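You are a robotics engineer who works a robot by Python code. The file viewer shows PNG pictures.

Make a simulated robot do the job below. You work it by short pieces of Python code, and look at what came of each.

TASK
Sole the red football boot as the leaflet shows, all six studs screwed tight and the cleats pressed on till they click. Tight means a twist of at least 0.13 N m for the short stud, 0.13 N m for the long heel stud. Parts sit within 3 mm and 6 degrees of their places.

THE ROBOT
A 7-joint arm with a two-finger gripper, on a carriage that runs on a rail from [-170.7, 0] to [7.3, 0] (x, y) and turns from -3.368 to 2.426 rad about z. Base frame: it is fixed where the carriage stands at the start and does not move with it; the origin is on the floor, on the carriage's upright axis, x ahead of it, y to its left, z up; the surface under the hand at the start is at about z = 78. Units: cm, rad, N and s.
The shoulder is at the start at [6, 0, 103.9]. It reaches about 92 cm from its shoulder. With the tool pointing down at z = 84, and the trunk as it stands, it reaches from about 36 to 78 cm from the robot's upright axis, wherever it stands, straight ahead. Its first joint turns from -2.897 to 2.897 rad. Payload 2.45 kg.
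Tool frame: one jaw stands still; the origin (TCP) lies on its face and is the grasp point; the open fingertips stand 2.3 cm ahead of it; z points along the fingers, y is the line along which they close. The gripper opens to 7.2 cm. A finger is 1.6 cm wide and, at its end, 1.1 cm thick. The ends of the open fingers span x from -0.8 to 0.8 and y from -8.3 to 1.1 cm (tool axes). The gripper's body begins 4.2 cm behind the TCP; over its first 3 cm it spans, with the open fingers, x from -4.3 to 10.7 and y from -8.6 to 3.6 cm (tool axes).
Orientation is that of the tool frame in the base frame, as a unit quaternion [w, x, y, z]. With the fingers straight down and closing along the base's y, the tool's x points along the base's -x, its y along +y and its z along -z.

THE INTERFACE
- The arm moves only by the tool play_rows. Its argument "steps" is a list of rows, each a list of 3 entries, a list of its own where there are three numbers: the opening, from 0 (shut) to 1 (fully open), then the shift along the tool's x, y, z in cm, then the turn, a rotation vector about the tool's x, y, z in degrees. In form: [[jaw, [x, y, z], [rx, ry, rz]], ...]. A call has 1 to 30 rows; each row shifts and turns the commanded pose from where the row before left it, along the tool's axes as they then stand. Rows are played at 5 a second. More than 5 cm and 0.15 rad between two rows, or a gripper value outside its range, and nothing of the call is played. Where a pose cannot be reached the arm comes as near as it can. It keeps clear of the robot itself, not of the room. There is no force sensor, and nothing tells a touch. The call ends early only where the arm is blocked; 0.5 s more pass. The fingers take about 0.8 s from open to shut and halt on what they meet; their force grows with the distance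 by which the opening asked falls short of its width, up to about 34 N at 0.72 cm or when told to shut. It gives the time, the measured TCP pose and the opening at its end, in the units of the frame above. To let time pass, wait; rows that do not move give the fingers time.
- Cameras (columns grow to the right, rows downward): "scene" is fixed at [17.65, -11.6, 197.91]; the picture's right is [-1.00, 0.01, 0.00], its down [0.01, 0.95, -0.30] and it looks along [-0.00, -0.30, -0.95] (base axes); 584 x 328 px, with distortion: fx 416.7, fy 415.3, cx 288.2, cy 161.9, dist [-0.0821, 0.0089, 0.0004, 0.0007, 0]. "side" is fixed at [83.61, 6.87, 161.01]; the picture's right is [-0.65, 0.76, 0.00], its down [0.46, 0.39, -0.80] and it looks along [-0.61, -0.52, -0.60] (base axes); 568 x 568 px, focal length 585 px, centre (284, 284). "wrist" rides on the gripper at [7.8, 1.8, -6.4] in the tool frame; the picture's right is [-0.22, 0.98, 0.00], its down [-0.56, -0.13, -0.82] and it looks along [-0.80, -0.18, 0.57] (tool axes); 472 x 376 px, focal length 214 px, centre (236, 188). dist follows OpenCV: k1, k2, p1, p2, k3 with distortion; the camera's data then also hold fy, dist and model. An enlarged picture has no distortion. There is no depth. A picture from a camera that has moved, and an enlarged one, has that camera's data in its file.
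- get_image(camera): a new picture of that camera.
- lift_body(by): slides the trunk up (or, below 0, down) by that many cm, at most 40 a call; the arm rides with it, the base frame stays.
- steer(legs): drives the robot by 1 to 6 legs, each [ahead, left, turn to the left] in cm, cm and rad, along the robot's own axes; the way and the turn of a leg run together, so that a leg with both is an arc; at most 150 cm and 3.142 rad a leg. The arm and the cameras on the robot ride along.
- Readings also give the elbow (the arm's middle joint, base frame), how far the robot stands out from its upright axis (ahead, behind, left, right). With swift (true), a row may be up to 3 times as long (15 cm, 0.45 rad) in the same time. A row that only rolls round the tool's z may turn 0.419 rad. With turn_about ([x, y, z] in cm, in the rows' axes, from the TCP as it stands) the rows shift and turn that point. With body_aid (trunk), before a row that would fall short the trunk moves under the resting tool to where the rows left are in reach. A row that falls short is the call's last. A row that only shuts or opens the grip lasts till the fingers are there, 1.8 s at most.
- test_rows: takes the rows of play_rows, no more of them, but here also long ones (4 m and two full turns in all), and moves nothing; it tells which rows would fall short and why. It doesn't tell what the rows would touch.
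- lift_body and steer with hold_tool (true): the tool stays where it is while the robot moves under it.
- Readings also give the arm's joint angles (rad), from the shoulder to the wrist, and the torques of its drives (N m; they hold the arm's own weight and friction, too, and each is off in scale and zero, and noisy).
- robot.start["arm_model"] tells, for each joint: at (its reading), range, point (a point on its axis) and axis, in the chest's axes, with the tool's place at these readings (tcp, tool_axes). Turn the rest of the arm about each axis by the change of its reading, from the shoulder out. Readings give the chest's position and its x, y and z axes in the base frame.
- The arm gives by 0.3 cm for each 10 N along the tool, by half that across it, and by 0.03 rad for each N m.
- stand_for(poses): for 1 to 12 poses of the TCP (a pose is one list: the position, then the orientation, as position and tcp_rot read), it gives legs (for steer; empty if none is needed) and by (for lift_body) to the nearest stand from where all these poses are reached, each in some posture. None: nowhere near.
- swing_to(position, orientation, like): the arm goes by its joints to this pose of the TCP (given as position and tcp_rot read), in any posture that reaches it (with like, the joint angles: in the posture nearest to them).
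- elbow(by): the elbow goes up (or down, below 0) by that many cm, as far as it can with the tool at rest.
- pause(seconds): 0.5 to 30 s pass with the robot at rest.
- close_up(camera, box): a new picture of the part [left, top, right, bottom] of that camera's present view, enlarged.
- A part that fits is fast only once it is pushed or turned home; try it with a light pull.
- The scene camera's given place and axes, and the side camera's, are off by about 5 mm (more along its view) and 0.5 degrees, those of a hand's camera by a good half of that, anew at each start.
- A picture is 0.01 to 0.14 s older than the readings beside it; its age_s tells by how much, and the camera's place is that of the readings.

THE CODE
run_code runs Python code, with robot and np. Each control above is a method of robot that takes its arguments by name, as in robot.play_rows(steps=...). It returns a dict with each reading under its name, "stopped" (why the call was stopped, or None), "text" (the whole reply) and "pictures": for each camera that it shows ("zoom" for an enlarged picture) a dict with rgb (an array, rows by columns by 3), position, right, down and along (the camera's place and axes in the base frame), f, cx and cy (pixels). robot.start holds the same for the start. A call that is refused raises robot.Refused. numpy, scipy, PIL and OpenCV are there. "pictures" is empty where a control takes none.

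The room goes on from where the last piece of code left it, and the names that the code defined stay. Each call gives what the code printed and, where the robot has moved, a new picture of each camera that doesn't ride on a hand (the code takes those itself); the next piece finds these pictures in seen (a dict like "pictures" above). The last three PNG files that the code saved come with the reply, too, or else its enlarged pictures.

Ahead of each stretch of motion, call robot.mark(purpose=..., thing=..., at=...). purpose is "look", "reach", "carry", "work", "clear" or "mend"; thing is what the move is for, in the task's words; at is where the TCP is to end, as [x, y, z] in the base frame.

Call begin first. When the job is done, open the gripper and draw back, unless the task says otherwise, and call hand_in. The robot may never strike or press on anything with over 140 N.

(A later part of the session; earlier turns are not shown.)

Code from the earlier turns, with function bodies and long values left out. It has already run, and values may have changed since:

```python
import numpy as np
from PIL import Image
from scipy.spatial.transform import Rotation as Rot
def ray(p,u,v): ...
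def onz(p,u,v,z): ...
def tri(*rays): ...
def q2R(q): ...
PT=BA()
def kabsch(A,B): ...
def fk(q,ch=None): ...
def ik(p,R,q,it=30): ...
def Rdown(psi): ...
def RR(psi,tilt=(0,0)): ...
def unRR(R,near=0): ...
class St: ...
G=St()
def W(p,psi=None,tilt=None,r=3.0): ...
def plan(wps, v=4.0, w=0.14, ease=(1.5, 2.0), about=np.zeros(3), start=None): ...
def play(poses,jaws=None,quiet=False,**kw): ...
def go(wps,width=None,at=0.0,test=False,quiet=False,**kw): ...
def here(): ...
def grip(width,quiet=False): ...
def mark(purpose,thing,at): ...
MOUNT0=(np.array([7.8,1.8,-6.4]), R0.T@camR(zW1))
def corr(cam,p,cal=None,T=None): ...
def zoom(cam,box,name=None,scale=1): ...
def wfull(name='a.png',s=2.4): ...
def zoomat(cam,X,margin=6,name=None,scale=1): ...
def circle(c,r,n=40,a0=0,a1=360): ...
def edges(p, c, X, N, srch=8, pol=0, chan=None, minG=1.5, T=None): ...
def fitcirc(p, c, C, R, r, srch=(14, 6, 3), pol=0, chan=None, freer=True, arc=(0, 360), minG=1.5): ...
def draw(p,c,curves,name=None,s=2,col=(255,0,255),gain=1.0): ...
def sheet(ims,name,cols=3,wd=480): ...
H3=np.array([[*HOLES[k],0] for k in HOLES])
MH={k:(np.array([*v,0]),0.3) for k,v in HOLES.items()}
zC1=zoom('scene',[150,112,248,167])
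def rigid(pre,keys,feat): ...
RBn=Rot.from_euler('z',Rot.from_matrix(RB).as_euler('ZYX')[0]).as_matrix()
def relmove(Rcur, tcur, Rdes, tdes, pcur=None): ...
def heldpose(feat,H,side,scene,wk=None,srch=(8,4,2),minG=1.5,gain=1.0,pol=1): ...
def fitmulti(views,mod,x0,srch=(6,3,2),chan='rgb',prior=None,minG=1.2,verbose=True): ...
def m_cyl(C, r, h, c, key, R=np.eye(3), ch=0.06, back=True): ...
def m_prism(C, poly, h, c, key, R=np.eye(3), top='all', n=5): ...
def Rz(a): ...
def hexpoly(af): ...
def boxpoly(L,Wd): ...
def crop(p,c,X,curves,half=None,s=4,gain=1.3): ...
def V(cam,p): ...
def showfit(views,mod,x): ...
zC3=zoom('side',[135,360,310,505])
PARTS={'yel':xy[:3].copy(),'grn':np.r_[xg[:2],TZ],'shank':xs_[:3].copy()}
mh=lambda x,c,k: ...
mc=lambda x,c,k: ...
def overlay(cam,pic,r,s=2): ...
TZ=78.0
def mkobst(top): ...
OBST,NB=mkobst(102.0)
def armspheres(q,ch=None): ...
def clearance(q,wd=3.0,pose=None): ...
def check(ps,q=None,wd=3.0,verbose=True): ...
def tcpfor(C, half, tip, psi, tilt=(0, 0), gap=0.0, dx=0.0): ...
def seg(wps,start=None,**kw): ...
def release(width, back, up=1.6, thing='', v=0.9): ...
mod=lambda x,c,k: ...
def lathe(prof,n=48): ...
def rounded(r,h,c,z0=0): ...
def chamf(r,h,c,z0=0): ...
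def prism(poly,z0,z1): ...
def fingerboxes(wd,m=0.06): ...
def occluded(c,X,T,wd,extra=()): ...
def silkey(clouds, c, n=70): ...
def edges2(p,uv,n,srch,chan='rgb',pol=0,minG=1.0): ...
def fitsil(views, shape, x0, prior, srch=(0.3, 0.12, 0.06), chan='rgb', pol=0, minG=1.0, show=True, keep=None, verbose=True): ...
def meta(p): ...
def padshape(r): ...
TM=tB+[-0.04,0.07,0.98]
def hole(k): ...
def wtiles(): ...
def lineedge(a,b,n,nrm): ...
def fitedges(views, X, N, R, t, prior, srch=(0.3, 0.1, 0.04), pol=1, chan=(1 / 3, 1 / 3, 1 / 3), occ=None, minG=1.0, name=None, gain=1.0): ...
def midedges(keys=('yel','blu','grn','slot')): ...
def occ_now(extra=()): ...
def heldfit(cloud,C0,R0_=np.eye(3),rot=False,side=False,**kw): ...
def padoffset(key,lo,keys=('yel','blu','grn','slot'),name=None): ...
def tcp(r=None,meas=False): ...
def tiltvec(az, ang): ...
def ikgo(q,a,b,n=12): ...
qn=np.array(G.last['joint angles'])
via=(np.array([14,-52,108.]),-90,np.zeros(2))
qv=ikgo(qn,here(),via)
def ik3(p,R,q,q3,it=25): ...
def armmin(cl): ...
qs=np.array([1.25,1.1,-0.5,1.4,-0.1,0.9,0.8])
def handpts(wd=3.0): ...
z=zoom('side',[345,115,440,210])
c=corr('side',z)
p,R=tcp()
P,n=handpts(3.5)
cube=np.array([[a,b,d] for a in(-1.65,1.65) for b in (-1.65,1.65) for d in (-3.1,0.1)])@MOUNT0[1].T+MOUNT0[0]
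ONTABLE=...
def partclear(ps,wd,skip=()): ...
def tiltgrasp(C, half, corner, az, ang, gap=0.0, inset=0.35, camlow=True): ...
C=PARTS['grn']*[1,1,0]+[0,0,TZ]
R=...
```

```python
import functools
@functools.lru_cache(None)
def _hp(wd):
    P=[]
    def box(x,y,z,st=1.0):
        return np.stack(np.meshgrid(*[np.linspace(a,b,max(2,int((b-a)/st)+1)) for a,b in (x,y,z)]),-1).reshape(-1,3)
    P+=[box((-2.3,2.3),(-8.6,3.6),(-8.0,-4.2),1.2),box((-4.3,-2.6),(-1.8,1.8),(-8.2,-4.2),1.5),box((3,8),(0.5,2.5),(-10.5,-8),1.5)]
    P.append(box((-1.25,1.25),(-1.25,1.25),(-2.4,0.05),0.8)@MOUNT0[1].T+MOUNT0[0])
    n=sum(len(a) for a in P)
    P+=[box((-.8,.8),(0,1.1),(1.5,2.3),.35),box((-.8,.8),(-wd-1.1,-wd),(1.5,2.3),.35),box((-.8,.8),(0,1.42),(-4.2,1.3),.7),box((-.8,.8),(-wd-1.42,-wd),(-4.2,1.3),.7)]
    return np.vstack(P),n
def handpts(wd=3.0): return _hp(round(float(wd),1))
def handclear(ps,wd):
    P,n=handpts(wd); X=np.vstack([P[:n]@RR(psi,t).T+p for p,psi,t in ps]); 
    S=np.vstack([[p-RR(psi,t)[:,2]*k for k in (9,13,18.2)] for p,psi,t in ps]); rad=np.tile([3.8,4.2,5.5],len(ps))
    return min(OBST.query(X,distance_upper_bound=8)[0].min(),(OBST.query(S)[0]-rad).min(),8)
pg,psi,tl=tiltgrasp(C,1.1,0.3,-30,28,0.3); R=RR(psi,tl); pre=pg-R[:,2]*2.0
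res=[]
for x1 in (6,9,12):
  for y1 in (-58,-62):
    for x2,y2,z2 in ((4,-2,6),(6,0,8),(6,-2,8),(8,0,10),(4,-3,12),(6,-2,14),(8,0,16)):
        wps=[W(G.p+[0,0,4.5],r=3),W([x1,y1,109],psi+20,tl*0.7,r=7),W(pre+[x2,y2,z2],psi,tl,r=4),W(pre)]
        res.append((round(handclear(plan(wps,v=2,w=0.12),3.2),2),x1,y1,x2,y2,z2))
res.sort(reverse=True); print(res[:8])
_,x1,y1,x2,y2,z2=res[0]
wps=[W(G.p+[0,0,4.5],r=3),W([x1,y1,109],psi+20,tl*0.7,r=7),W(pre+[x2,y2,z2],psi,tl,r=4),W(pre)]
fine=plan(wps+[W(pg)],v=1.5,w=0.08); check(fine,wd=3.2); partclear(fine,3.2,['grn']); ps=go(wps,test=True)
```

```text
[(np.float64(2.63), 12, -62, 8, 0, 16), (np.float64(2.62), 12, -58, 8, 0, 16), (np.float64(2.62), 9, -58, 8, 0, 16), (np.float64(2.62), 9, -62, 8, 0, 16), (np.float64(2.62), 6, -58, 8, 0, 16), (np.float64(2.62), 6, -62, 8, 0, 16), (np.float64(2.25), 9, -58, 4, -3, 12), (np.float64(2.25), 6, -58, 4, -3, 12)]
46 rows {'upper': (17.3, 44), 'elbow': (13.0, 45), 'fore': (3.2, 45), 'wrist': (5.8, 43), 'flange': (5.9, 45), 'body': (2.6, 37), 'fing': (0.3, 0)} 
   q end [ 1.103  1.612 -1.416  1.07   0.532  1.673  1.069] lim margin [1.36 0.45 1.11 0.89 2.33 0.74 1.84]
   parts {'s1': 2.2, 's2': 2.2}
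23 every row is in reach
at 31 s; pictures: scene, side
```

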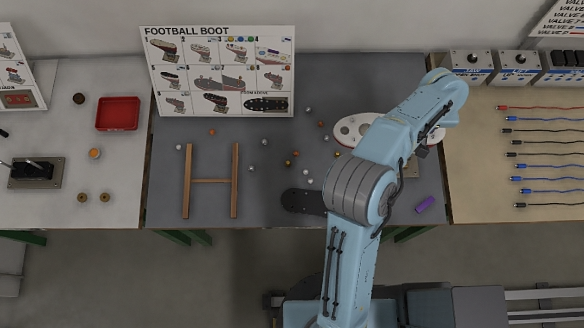

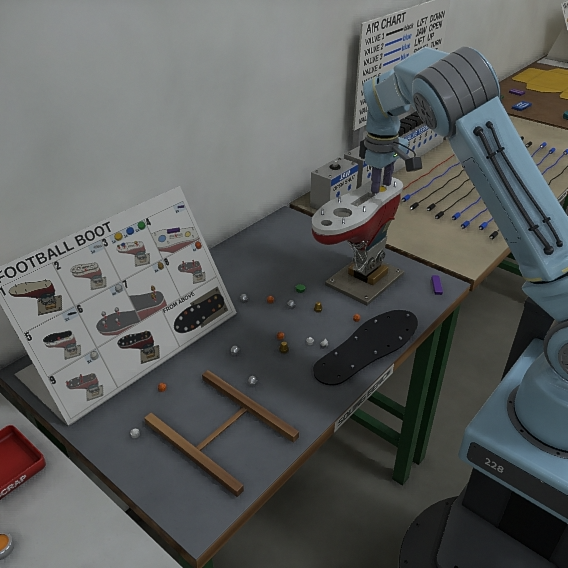

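```python
mark('reach','green pad',pg)
mid=pre+[6.5,0,12]
go([W(G.p+[0,0,4.5],r=3),W([9,-59,109],psi+20,tl*0.7,r=7),W(pre+[8,0,16],psi,tl,r=3),W(mid)],width=3.1,at=0.3,v=3.8)
fine=plan([W(pre),W(pg)],v=1.5); q=check(fine,wd=3.2); cl=clearance(q); print(cl)
if armmin(cl)>2.0:
    go([W(pre)],v=2.8)
    wfull()
```

```text
t 35.2 pos [  5.86 -62.49  94.42] err [ 0.06  0.17 -0.04] rot err [ 0.    0.04 -0.22] w 3.08 stopped None
   q [1.011, 1.417, -1.466, 1.025, 0.262, 1.95, 1.004] tq [0.25, -29.29, -8.68, -2.48, -0.54, -0.3, -0.03] elbow [23.92, -36.1, 109.86] chest [0.07, -0.03, 104.16]
13 rows {'upper': (17.4, 12), 'elbow': (13.1, 12), 'fore': (3.2, 12), 'wrist': (5.7, 9), 'flange': (5.9, 12), 'body': (2.4, 3), 'fing': (2.3, 12)} 
   q end [ 1.102  1.618 -1.426  1.07   0.539  1.681  1.062] lim margin [1.76 0.44 1.1  0.99 2.32 0.92 1.94]
{'upper': np.float64(17.354989747565543), 'elbow': np.float64(13.050794774168075), 'fore': np.float64(3.1589192496677), 'wrist': np.float64(5.820765582332755), 'flange': np.float64(5.877866506522267), 'body': np.float64(3.3193135806177168), 'fing': np.float64(2.325121545235107)}
t 37.0 pos [ -0.7  -62.83  82.42] err [-0.   -0.17 -0.04] rot err [-0.06 -0.17 -0.23] w 3.08 stopped None
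   q [1.107, 1.583, -1.421, 1.037, 0.485, 1.719, 1.072] tq [0.52, -28.71, -9.25, -1.73, -0.67, -0.17, -0.02] elbow [20.78, -37.92, 102.41] chest [0.01, -0.04, 103.62]
at 37 s; pictures: scene, side, a.png
```

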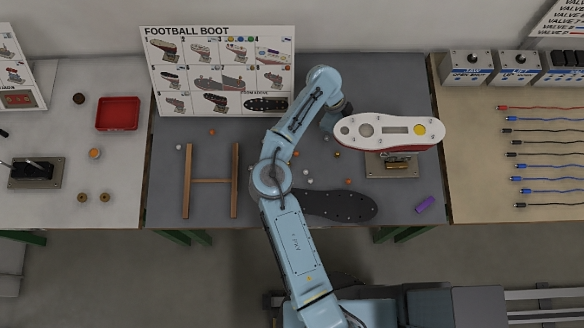

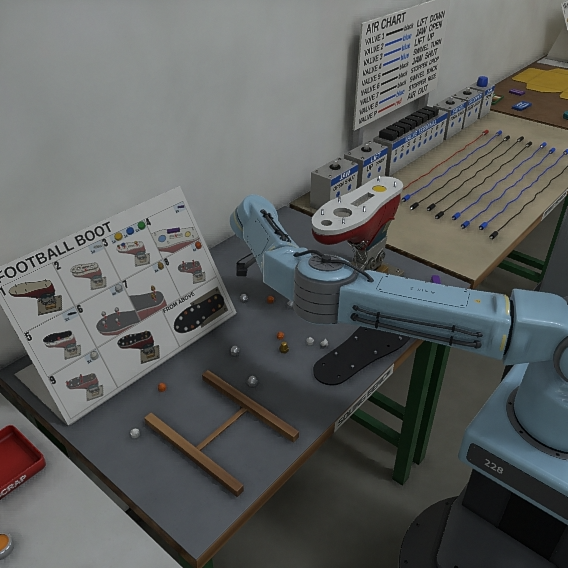

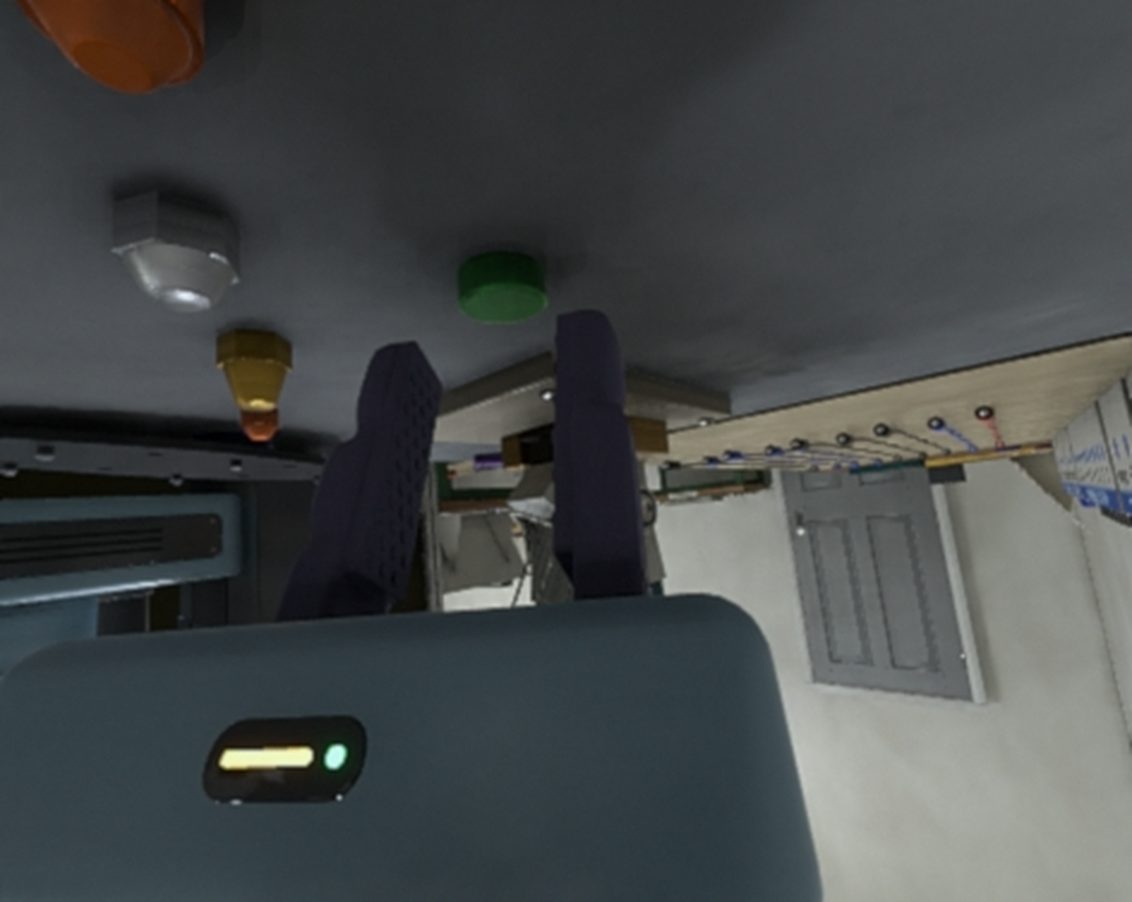

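```python
ims=[]
z=zoom('wrist',[0,150,150,215],'b.png',3)
im=np.clip((z['rgb']/255.)**0.6*330,0,255).astype('uint8'); Image.fromarray(im).resize((1416,1128),Image.LANCZOS).save('b.png')
def seefit(cloud,C0,prior=(.5,.5,.15),R0_=np.eye(3),srch=(0.4,0.15,0.06),**kw):
    cl=cloud if isinstance(cloud,list) else [cloud]
    P=np.vstack(cl)@R0_.T+C0; z=zoomat('wrist',P[::5],10); views=[(z,corr('wrist',z),occ_now())]
    return fitsil(views,lambda x:[a@R0_.T+x[:3] for a in cl],C0,prior,srch=srch,**kw)
xg=seefit(padshape(1.1),C,chan=(-.5,1,-.5),pol=-1,minG=0.5); sheet(ims,'a.png',cols=1,wd=700)
```

```text
fit [ -1.532 -60.464  78.075] med 0.14 [(70, 70)]
at 37 s; pictures: b.png, a.png
```

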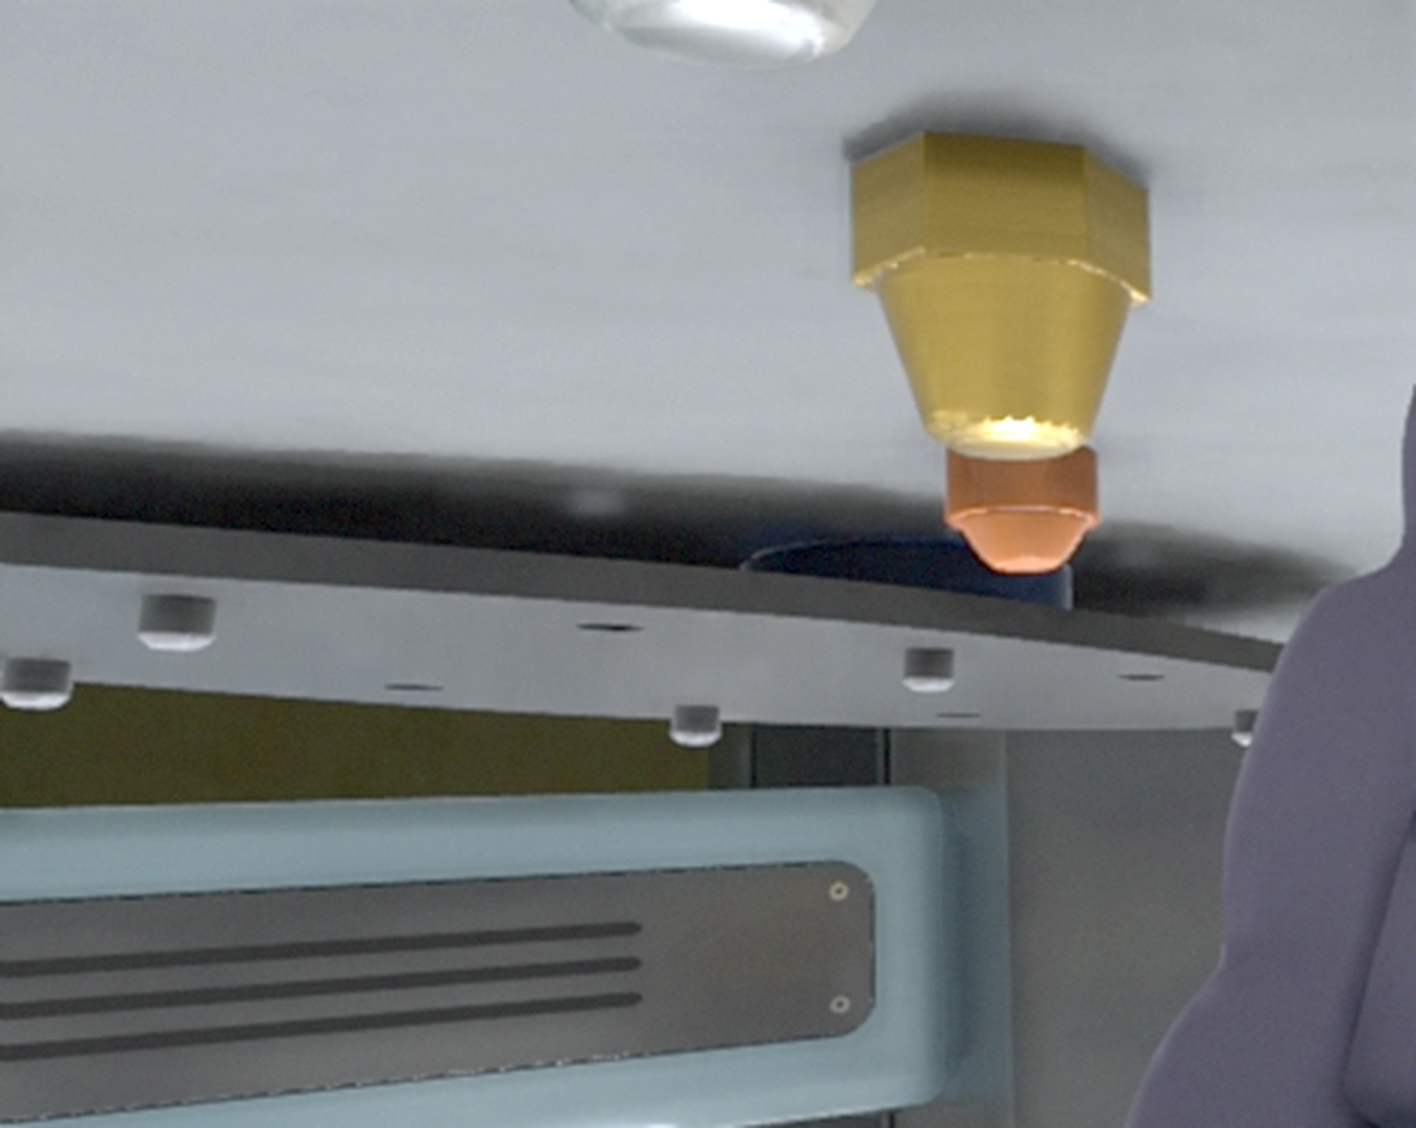

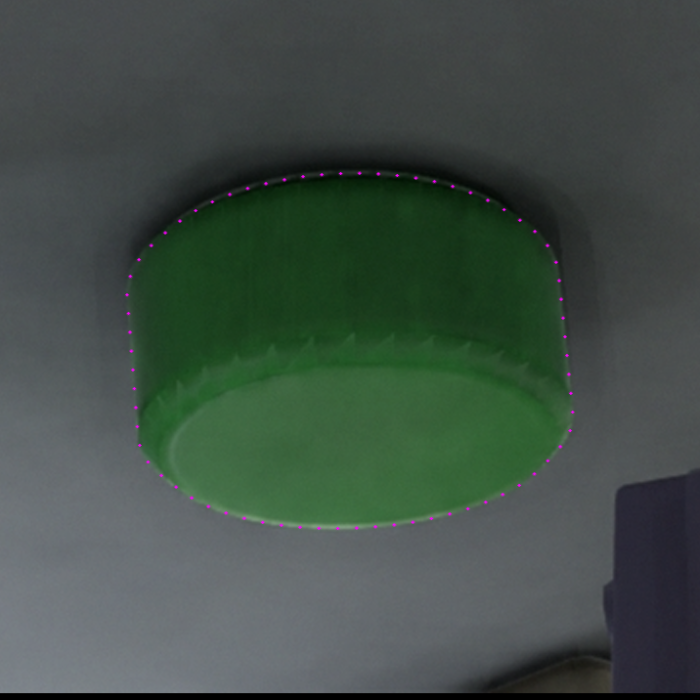

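```python
zg_low=z
zs_low=zoomat('wrist',PARTS['s2']+np.array([[-1,-1,-.3],[1,1,1.5],[1,-1,1.5],[-1,1,-.3]]),10)
zg_low2=zoomat('wrist',PARTS['g1']+np.array([[-1,-1,0],[1,1,2.1],[1,-1,2.1],[-1,1,0]]),10)
pg,psi,tl=tiltgrasp(xg,1.1,0.3,-30,28,0.12)
go([W(pg+(G.p-pg)*0.35+[0,0,0.0],r=0.5),W(pg)],v=0.9,quiet=True)
grip(1.8)
ph,psi2,tl2=tiltgrasp(hole('grn')+[0,0,0.5],1.07,0.3,-5,28)
mark('carry','green pad',ph-[0,0,0.75])
wps=[W(pre+[0.3,0,0.5],r=2),W(pre+[8,0,14],r=4),W([ph[0]+6,ph[1]-4,ph[2]+5],psi2-8,tl2,r=5),W(ph+[0.5,0,2.5],psi2,tl2,r=2),W(ph)]
fine=plan(wps,v=1.5,w=0.08); check(fine,wd=2.2); partclear(fine,2.2,['grn'])
```

```text
t 38.9 pos [ -1.54 -62.1   80.83] err [-0.04 -0.21  0.06] rot err [ 0.03  0.04 -0.11] w 2.08 stopped None
   q [1.098, 1.602, -1.408, 1.084, 0.525, 1.669, 1.068] tq [0.61, -28.44, -9.33, -1.41, -0.54, -0.25, 0.04] elbow [20.98, -37.92, 101.68] chest [0.01, -0.03, 103.61]
29 rows {'upper': (17.7, 0), 'elbow': (13.4, 0), 'fore': (3.3, 0), 'wrist': (5.7, 2), 'flange': (5.7, 0), 'body': (2.3, 8), 'fing': (0.5, 28)} 
   q end [ 0.722  1.123 -1.523  1.621  0.303  1.446  0.582] lim margin [1.77 0.46 1.01 0.94 2.34 0.91 1.93]
   parts {'s1': 2.5, 's2': 2.8}
at 39 s; pictures: scene, side, 196_zoom.png, 197_zoom.png
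```

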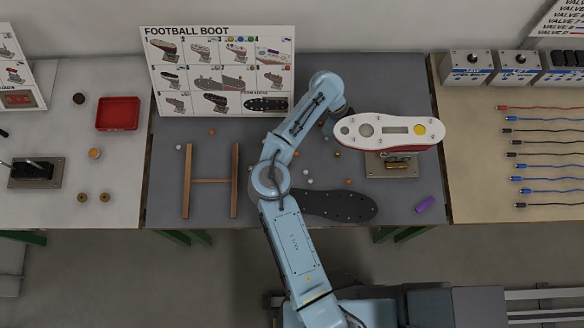

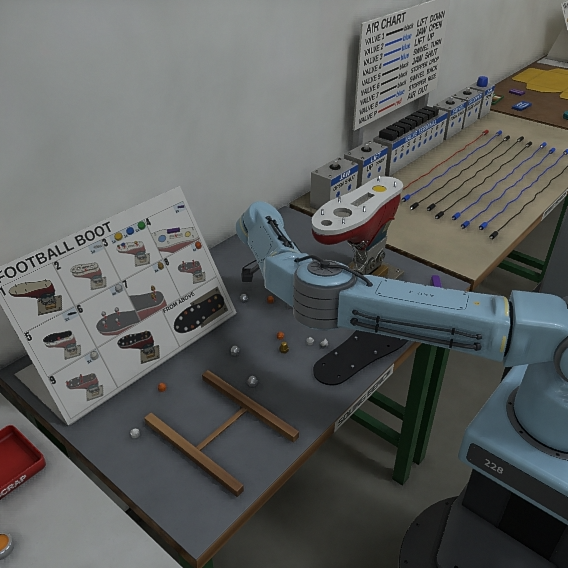

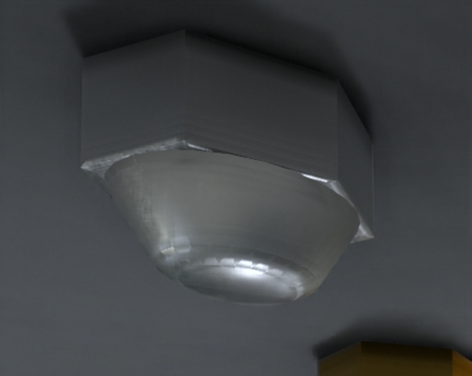

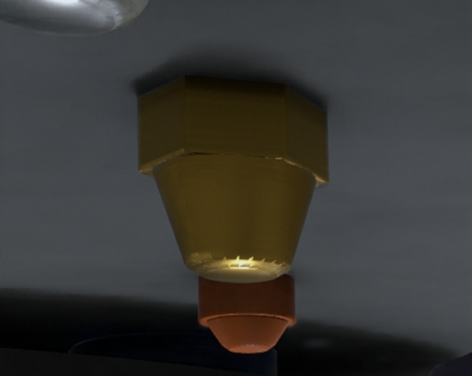

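```python
p,R=tcp(); LOG=R.T@(xg+R@[0,0.16,0]-p); RLG=R.T
go(wps,v=3.3,ease=(2,3))
ims=[]; p,R=tcp()
xp=heldfit(padshape(1.1),p+R@LOG,R@RLG,rot=2,chan=(-.5,1,-.5),pol=-1,minG=0.5); sheet(ims,'b.png',cols=1,wd=700)
print(R.T@(xp[:3]-p),LOG,np.degrees(xp[3:]))
wt=wtiles(); X,N=midedges(('blu','grn','slot')); lo=R.T@(xp[:3]+[0,0,0.5]-p)
Rm,tm=fitedges(wt,X,N,RBn,TM,[.3,.3,.3,.005,.005,.005],occ=occ_now([(lo+[-1.2,-1.2,-.8],lo+[1.2,1.2,.7])]),name='a.png')
print(tm,'pad-hole',Rm.T@(xp[:3]-tm)-MH['grn'][0])
```

```text
t 42.4 pos [  3.05 -52.59 104.68] err [ 0.04 -0.06 -0.17] rot err [-0.14 -0.06 -0.28] w 2.08 stopped None
   q [0.723, 1.143, -1.543, 1.621, 0.323, 1.464, 0.562] tq [-0.02, -21.95, -10.06, -4.59, -0.49, -0.51, 0.09] elbow [31.3, -26.98, 120.69] chest [-0.05, 0.06, 104.08]
  fit [  2.539 -51.454 102.188  -0.001  -0.027  -0.   ] med 0.17 [(47, 70)]
[ 0.741 -1.034  2.612] [ 0.606 -1.057  2.732] [-0.034 -1.545 -0.   ]
  edges [-0.056  0.027 -0.039] [ 0.009 -0.019 -0.046] med 0.06 14
[-19.591 -51.392 101.604] pad-hole [ 0.231 -0.077  0.577]
at 42 s; pictures: scene, side, b.png, a.png
```

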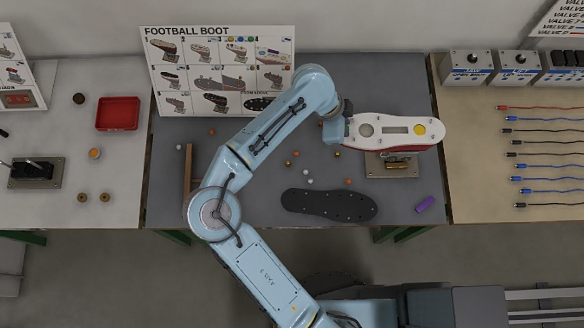

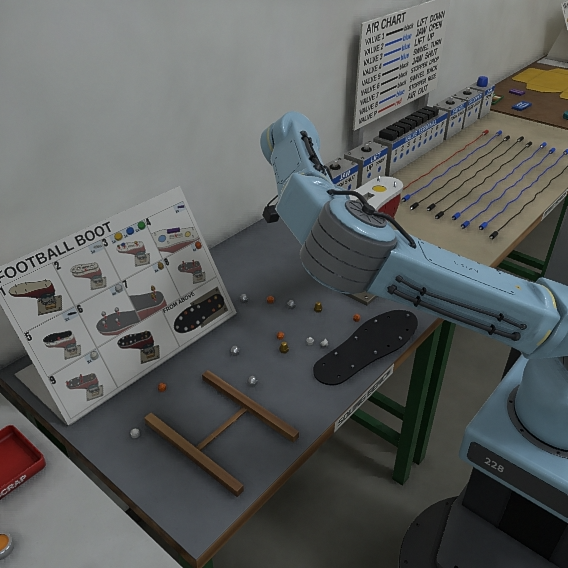

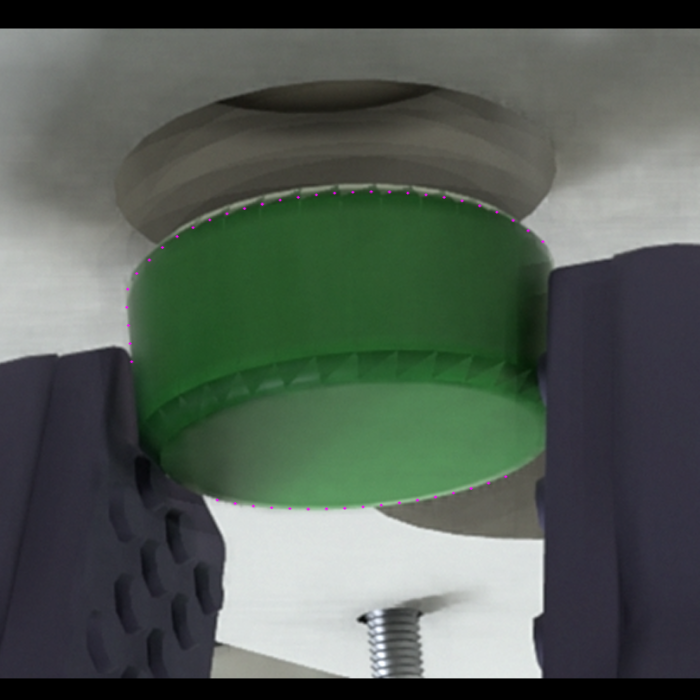

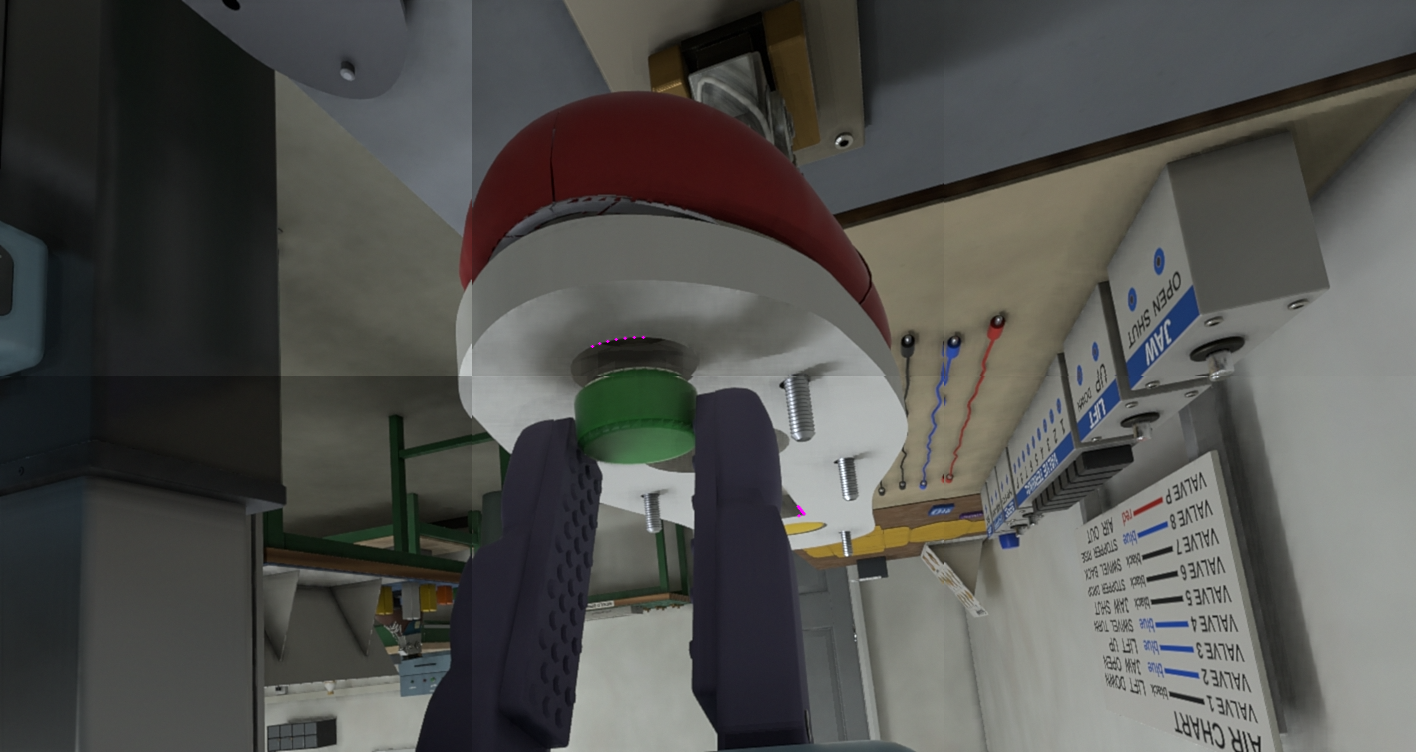

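```python
ims=[]
z=zoomat('wrist',np.vstack([padshape(1.1)+xp[:3],circle(hole('grn'),1.3)[0]]),5); c=corr('wrist',z)
xp=fitsil([(z,c,occ_now())],lambda x:[padshape(1.1)@(Rot.from_rotvec(x[3:]).as_matrix()@R@RLG).T+x[:3]],[*(p+R@LOG),0,0,0],[.3,.3,.3,.03,.03,.001],srch=(0.12,0.06,0.04),minG=0.7)
print(R.T@(xp[:3]-p),LOG,np.degrees(xp[3:]))
X,N=circle(MH['grn'][0],1.145,60,-110,110)
X2,N2=circle(MH['blu'][0],1.945,20,60,200)
Rm,tm=fitedges([(z,c)],X,N,RBn,TM,[.3,.3,.3,.002,.002,.002],srch=(0.15,0.06,0.04),occ=occ_now(),name='a.png')
print(tm,'pad-hole',Rm.T@(xp[:3]-tm)-MH['grn'][0]); sheet(ims,'b.png',cols=1,wd=700)
z=zoomat('scene',np.array([[-2,-55,101],[6,-48,103]]),name='c.png',scale=1.5)
```

```text
fit [  2.479 -51.426 102.159   0.     -0.01    0.   ] med 0.16 [(47, 70)]
[ 0.699 -1.056  2.667] [ 0.606 -1.057  2.732] [ 0.008 -0.545  0.   ]
  edges [ 0.022 -0.015  0.004] [-0.029 -0.031  0.   ] med 0.14 55
[-19.514 -51.447 101.64 ] pad-hole [ 0.093 -0.013  0.507]
at 42 s; pictures: a.png, b.png, c.png
```

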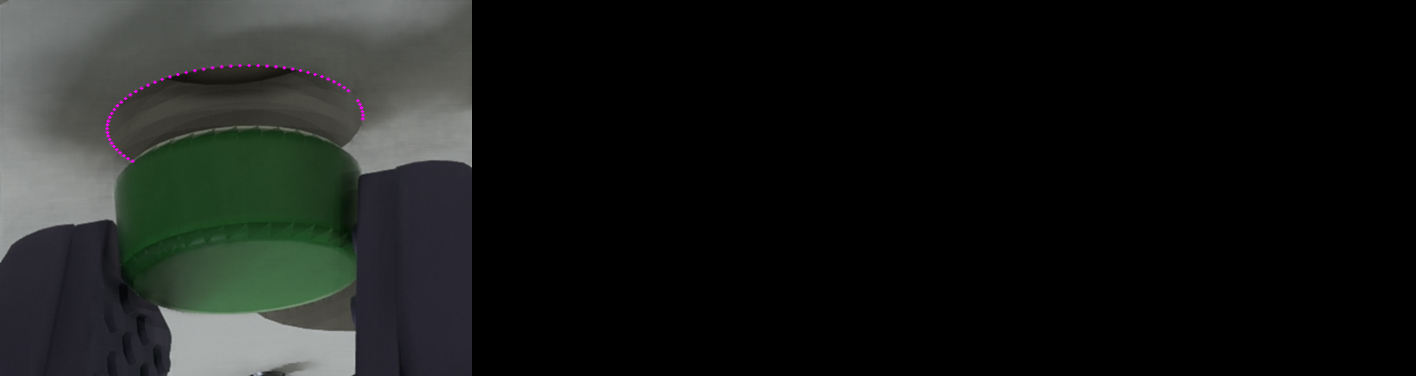

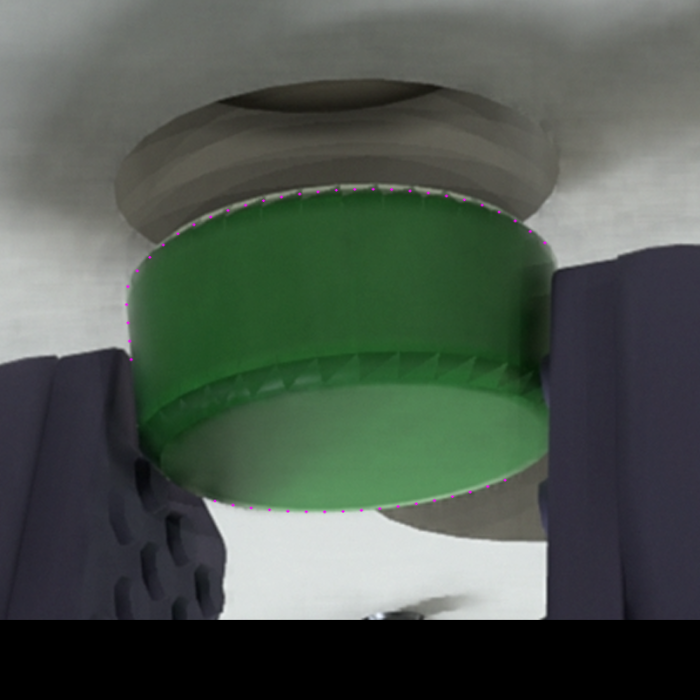

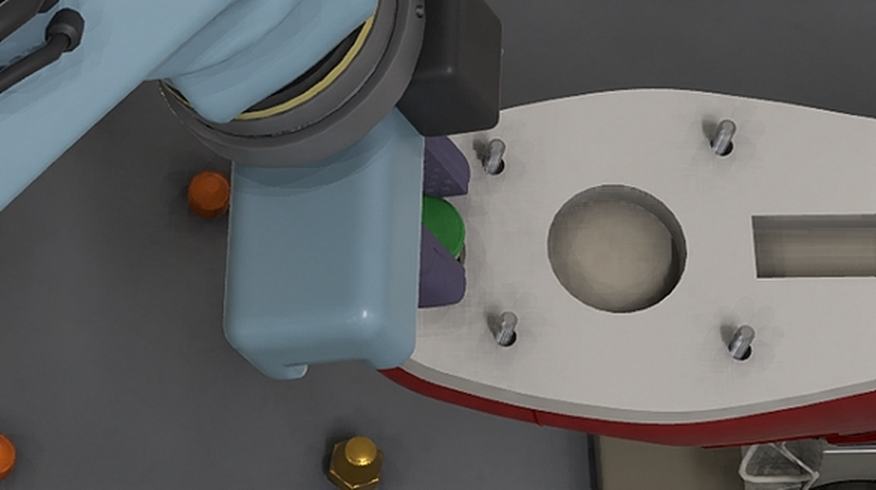

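```python
ims=[]; cs=corr('scene',z)
f=fitcirc(z,cs,hole('blu'),RBn,1.945,(4,2),1); print('blue hole vs model',f[0]-hole('blu'))
X,N=circle(xp[:3]+[0,0,0.85],1.1,14,150,260); e,n,ok=edges(z,cs,X,N,4,-1,(-.5,1,-.5),0.5)
print([np.round(np.linalg.norm((onz(cs,*u,X[0,2])-xp[:3])[:2])-1.1,2) for u in e[ok]])
print('pad-hole by commanded frame',xp[:3]-hole('grn'))
Image.fromarray(crop(z,cs,X,[X],s=6)).resize((700,700)).save('a.png')
```

```text
blue hole vs model [-0.045 -0.005  0.   ]
[np.float64(0.01), np.float64(0.01), np.float64(-0.0), np.float64(0.0), np.float64(0.01), np.float64(0.01), np.float64(0.0), np.float64(0.0), np.float64(0.0), np.float64(-0.0), np.float64(-0.01), np.float64(-0.01), np.float64(-0.01), np.float64(-0.01)]
pad-hole by commanded frame [ 0.115 -0.027  0.51 ]
at 42 s; pictures: a.png
```

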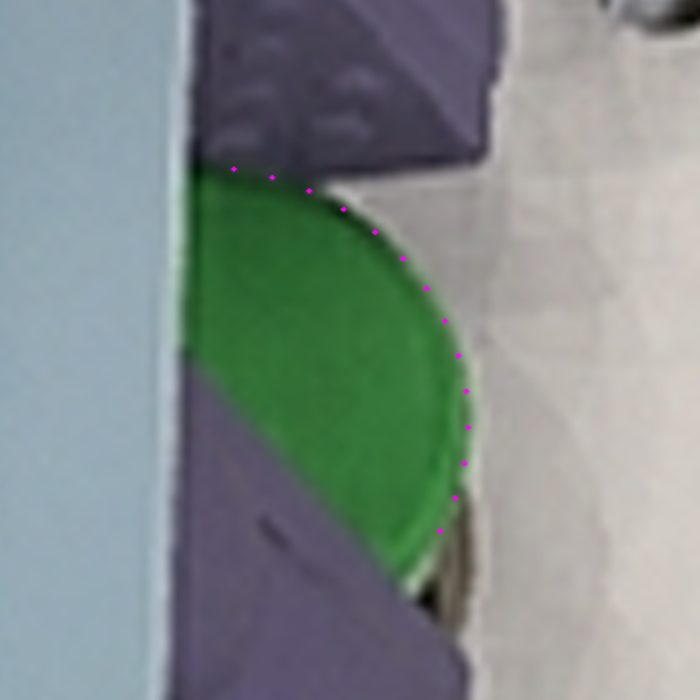

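```python
go([W(G.p+[-0.12,0.02,-0.3],r=0.15),W(G.p+[-0.12,0.02,-0.76])],v=0.35)
ps,js,s=release(2.7,0.12,thing='green pad'); play(ps,js)
z=zoom('wrist',[150,80,290,190],'a.png',2)
```

```text
t 43.4 pos [  2.92 -52.53 104.16] err [ 0.03 -0.02  0.07] rot err [-0.14 -0.06 -0.28] w 2.08 stopped None
   q [0.724, 1.152, -1.536, 1.63, 0.339, 1.449, 0.565] tq [0.49, -21.98, -10.09, -4.46, -0.53, -0.46, 0.03] elbow [31.47, -27.4, 120.36] chest [-0.05, 0.06, 104.08]
t 44.3 pos [  2.99 -52.67 104.12] err [ 0.11 -0.04  0.03] rot err [-0.14 -0.09  0.19] w 2.68 stopped None
   q [0.724, 1.152, -1.534, 1.628, 0.342, 1.443, 0.56] tq [0.73, -21.86, -9.91, -4.82, -0.61, -0.39, 0.06] elbow [31.47, -27.4, 120.36] chest [-0.05, 0.05, 104.08]
at 44 s; pictures: scene, side, a.png
```

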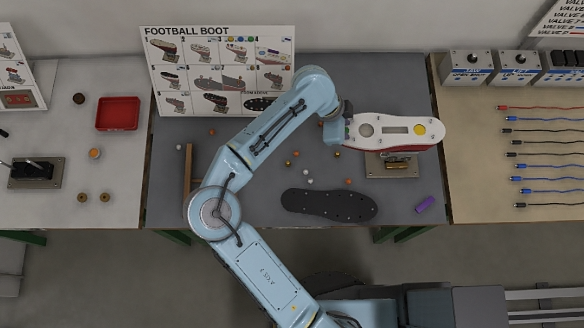

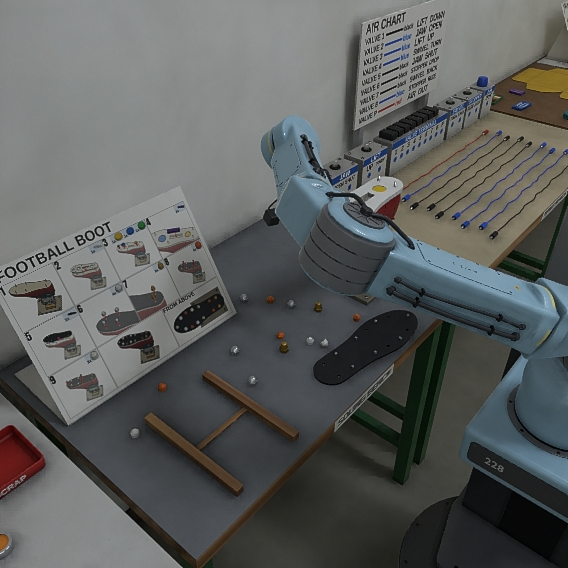

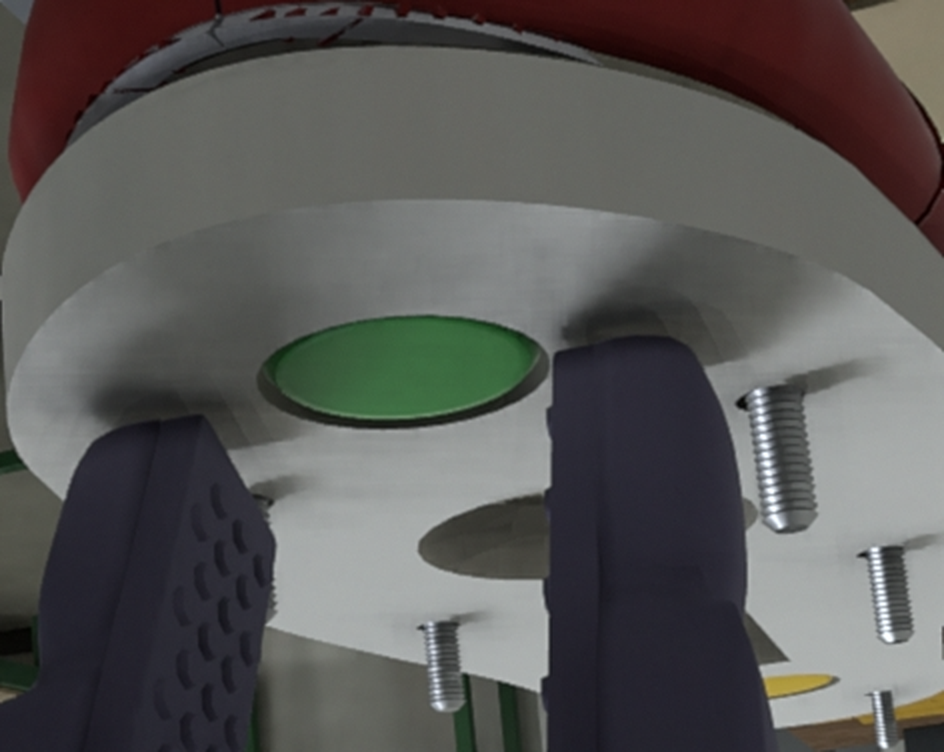

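```python
RO,tO,e=kabsch(H3,[PT['O'+k] for k in ['h2','h1','m2','m1','t2','t1']]); print('out',tO,Rot.from_matrix(RO).as_euler('ZYX',degrees=True),e)
for k in ['pH1','pH2','pM1','pM2','pF1','pF2','pT']: print(k,RO.T@(PT['O'+k]-tO))
cC1,cC3=corr('scene',zC1),corr('side',zC3)
for a,b in [((445,376),(61,475)),((506,375),(103,438)),((990,369),(436,192)),((1049,368),(473,164))]:
    print(tri(ray(cC1,a[0]/2,a[1]/2),ray(cC3,b[0]/2,b[1]/2)))
for b in [(662,951),(704,911),(1029,599),(1064,562)]: print(onz(cC3,b[0]/2,b[1]/2,79.5))
ROG=Rdown(0)
Rg=RO@ROG; psi,tl=unRR(Rg,-185); print(psi,tl)
pg=tO+RO@[9.8,2.7+0.28+0.15,2.3+0.06]; pre=pg+RO@[0,0,2.2]
wps=[W(G.p+[0.5,0,3.5],r=2),W([9,-38,106],psi,tl+[0,12],r=8),W(pre+[0,0,5],psi,tl,r=3),W(pre)]
fine=plan(wps+[W(pg)],v=1.5,w=0.08); check(fine,wd=6.7); partclear(fine,6.7,['grn']); ps=go(wps,test=True)
```

```text
out [ 15.118 -39.243  78.683] [171.394  -2.896   1.594] [0.031 0.017 0.009 0.006 0.012 0.035]
pH1 [3.624 2.297 0.423]
pH2 [ 3.614 -2.316  0.442]
pM1 [9.809 2.708 0.417]
pM2 [ 9.795 -2.701  0.454]
pF1 [16.597  3.399  0.407]
pF2 [16.603 -3.385  0.414]
pT [23.076  0.006  0.427]
(array([ 47.05 , -56.883,  79.402]), [0.033073731499268205, 0.033073731499262404])
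(array([ 45.489, -56.907,  79.496]), [0.022192241246679168, 0.02219224124668358])
(array([ 33.017, -56.888,  79.495]), [0.011329299313722209, 0.011329299313727509])
(array([ 31.499, -56.899,  79.495]), [0.00915843349867363, 0.009158433498662032])
[ 46.943 -33.934  79.5  ]
[ 45.474 -33.93   79.5  ]
[ 33.003 -33.949  79.5  ]
[ 31.449 -34.023  79.5  ]
-188.56565940294007 [-1.144  3.101]
29 rows {'upper': (32.4, 28), 'elbow': (29.6, 28), 'fore': (3.1, 27), 'wrist': (2.0, 28), 'flange': (3.8, 28), 'body': (3.8, 23), 'fing': (0.2, 0)} 
   q end [ 0.752  1.227 -1.148  2.197  1.209  1.146  0.116] lim margin [2.11 0.83 0.91 0.36 1.65 1.36 2.44]
   parts {}
12 every row is in reach
at 44 s; pictures: scene, side
```

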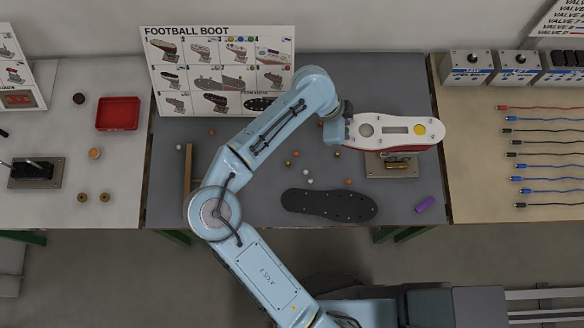

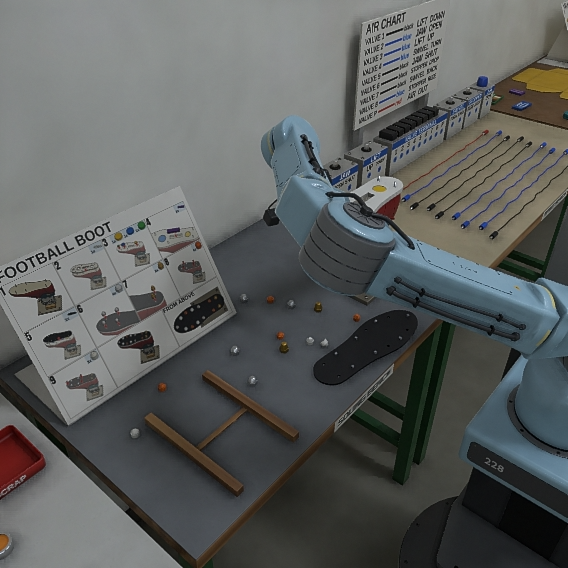

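```python
mark('reach','outsole',pg)
go(wps,width=6.7,at=0.3,v=3.5)
wfull()
PEG={'pH1':(3.6,2.3),'pH2':(3.6,-2.3),'pM1':(9.8,2.7),'pM2':(9.8,-2.7),'pF1':(16.6,3.4),'pF2':(16.6,-3.4),'pT':(23.1,0)}
def pegshape(r=0.28,h=0.45,c=0.12,rt=0.18): return lathe([(r,0),(r,h-c),(rt,h)],32)
ims=[]; views={}
for k in ('pM1','pM2','pF1','pF2'):
    C=tO+RO@[*PEG[k],0]; z=zoomat('wrist',C[None],10); views[k]=z
    x=fitsil([(z,corr('wrist',z),occ_now())],lambda x:[pegshape(*x[2:])@RO.T+C+RO@[x[0],x[1],0]],[0,0,.28,.45,.12,.18],[.3,.3,.03,.05,.05,.05],srch=(0.25,0.1,0.04),minG=0.6)
sheet(ims,'b.png',cols=2)
```

```text
t 47.3 pos [  5.28 -40.86  83.84] err [ 0.06 -0.08  0.02] rot err [-0.24 -0.12  0.08] w 6.68 stopped None
   q [0.733, 1.182, -1.183, 2.203, 1.147, 1.15, 0.147] tq [0.53, -20.16, -8.58, -2.47, -0.26, -0.09, 0.09] elbow [32.03, -28.51, 118.1] chest [-0.01, -0.08, 103.96]
  fit [-0.021 -0.054  0.278  0.483  0.081  0.18 ] med 0.06 [(70, 70)]
  fit [-0.117  0.071  0.273  0.639  0.1    0.171] med 0.16 [(70, 70)]
  fit [0.   0.   0.28 0.45 0.12 0.18] med 0.0 [(0, 70)]
  fit [-0.17   0.055  0.272  0.558  0.092  0.176] med 0.07 [(70, 70)]
at 47 s; pictures: scene, side, a.png, b.png
```

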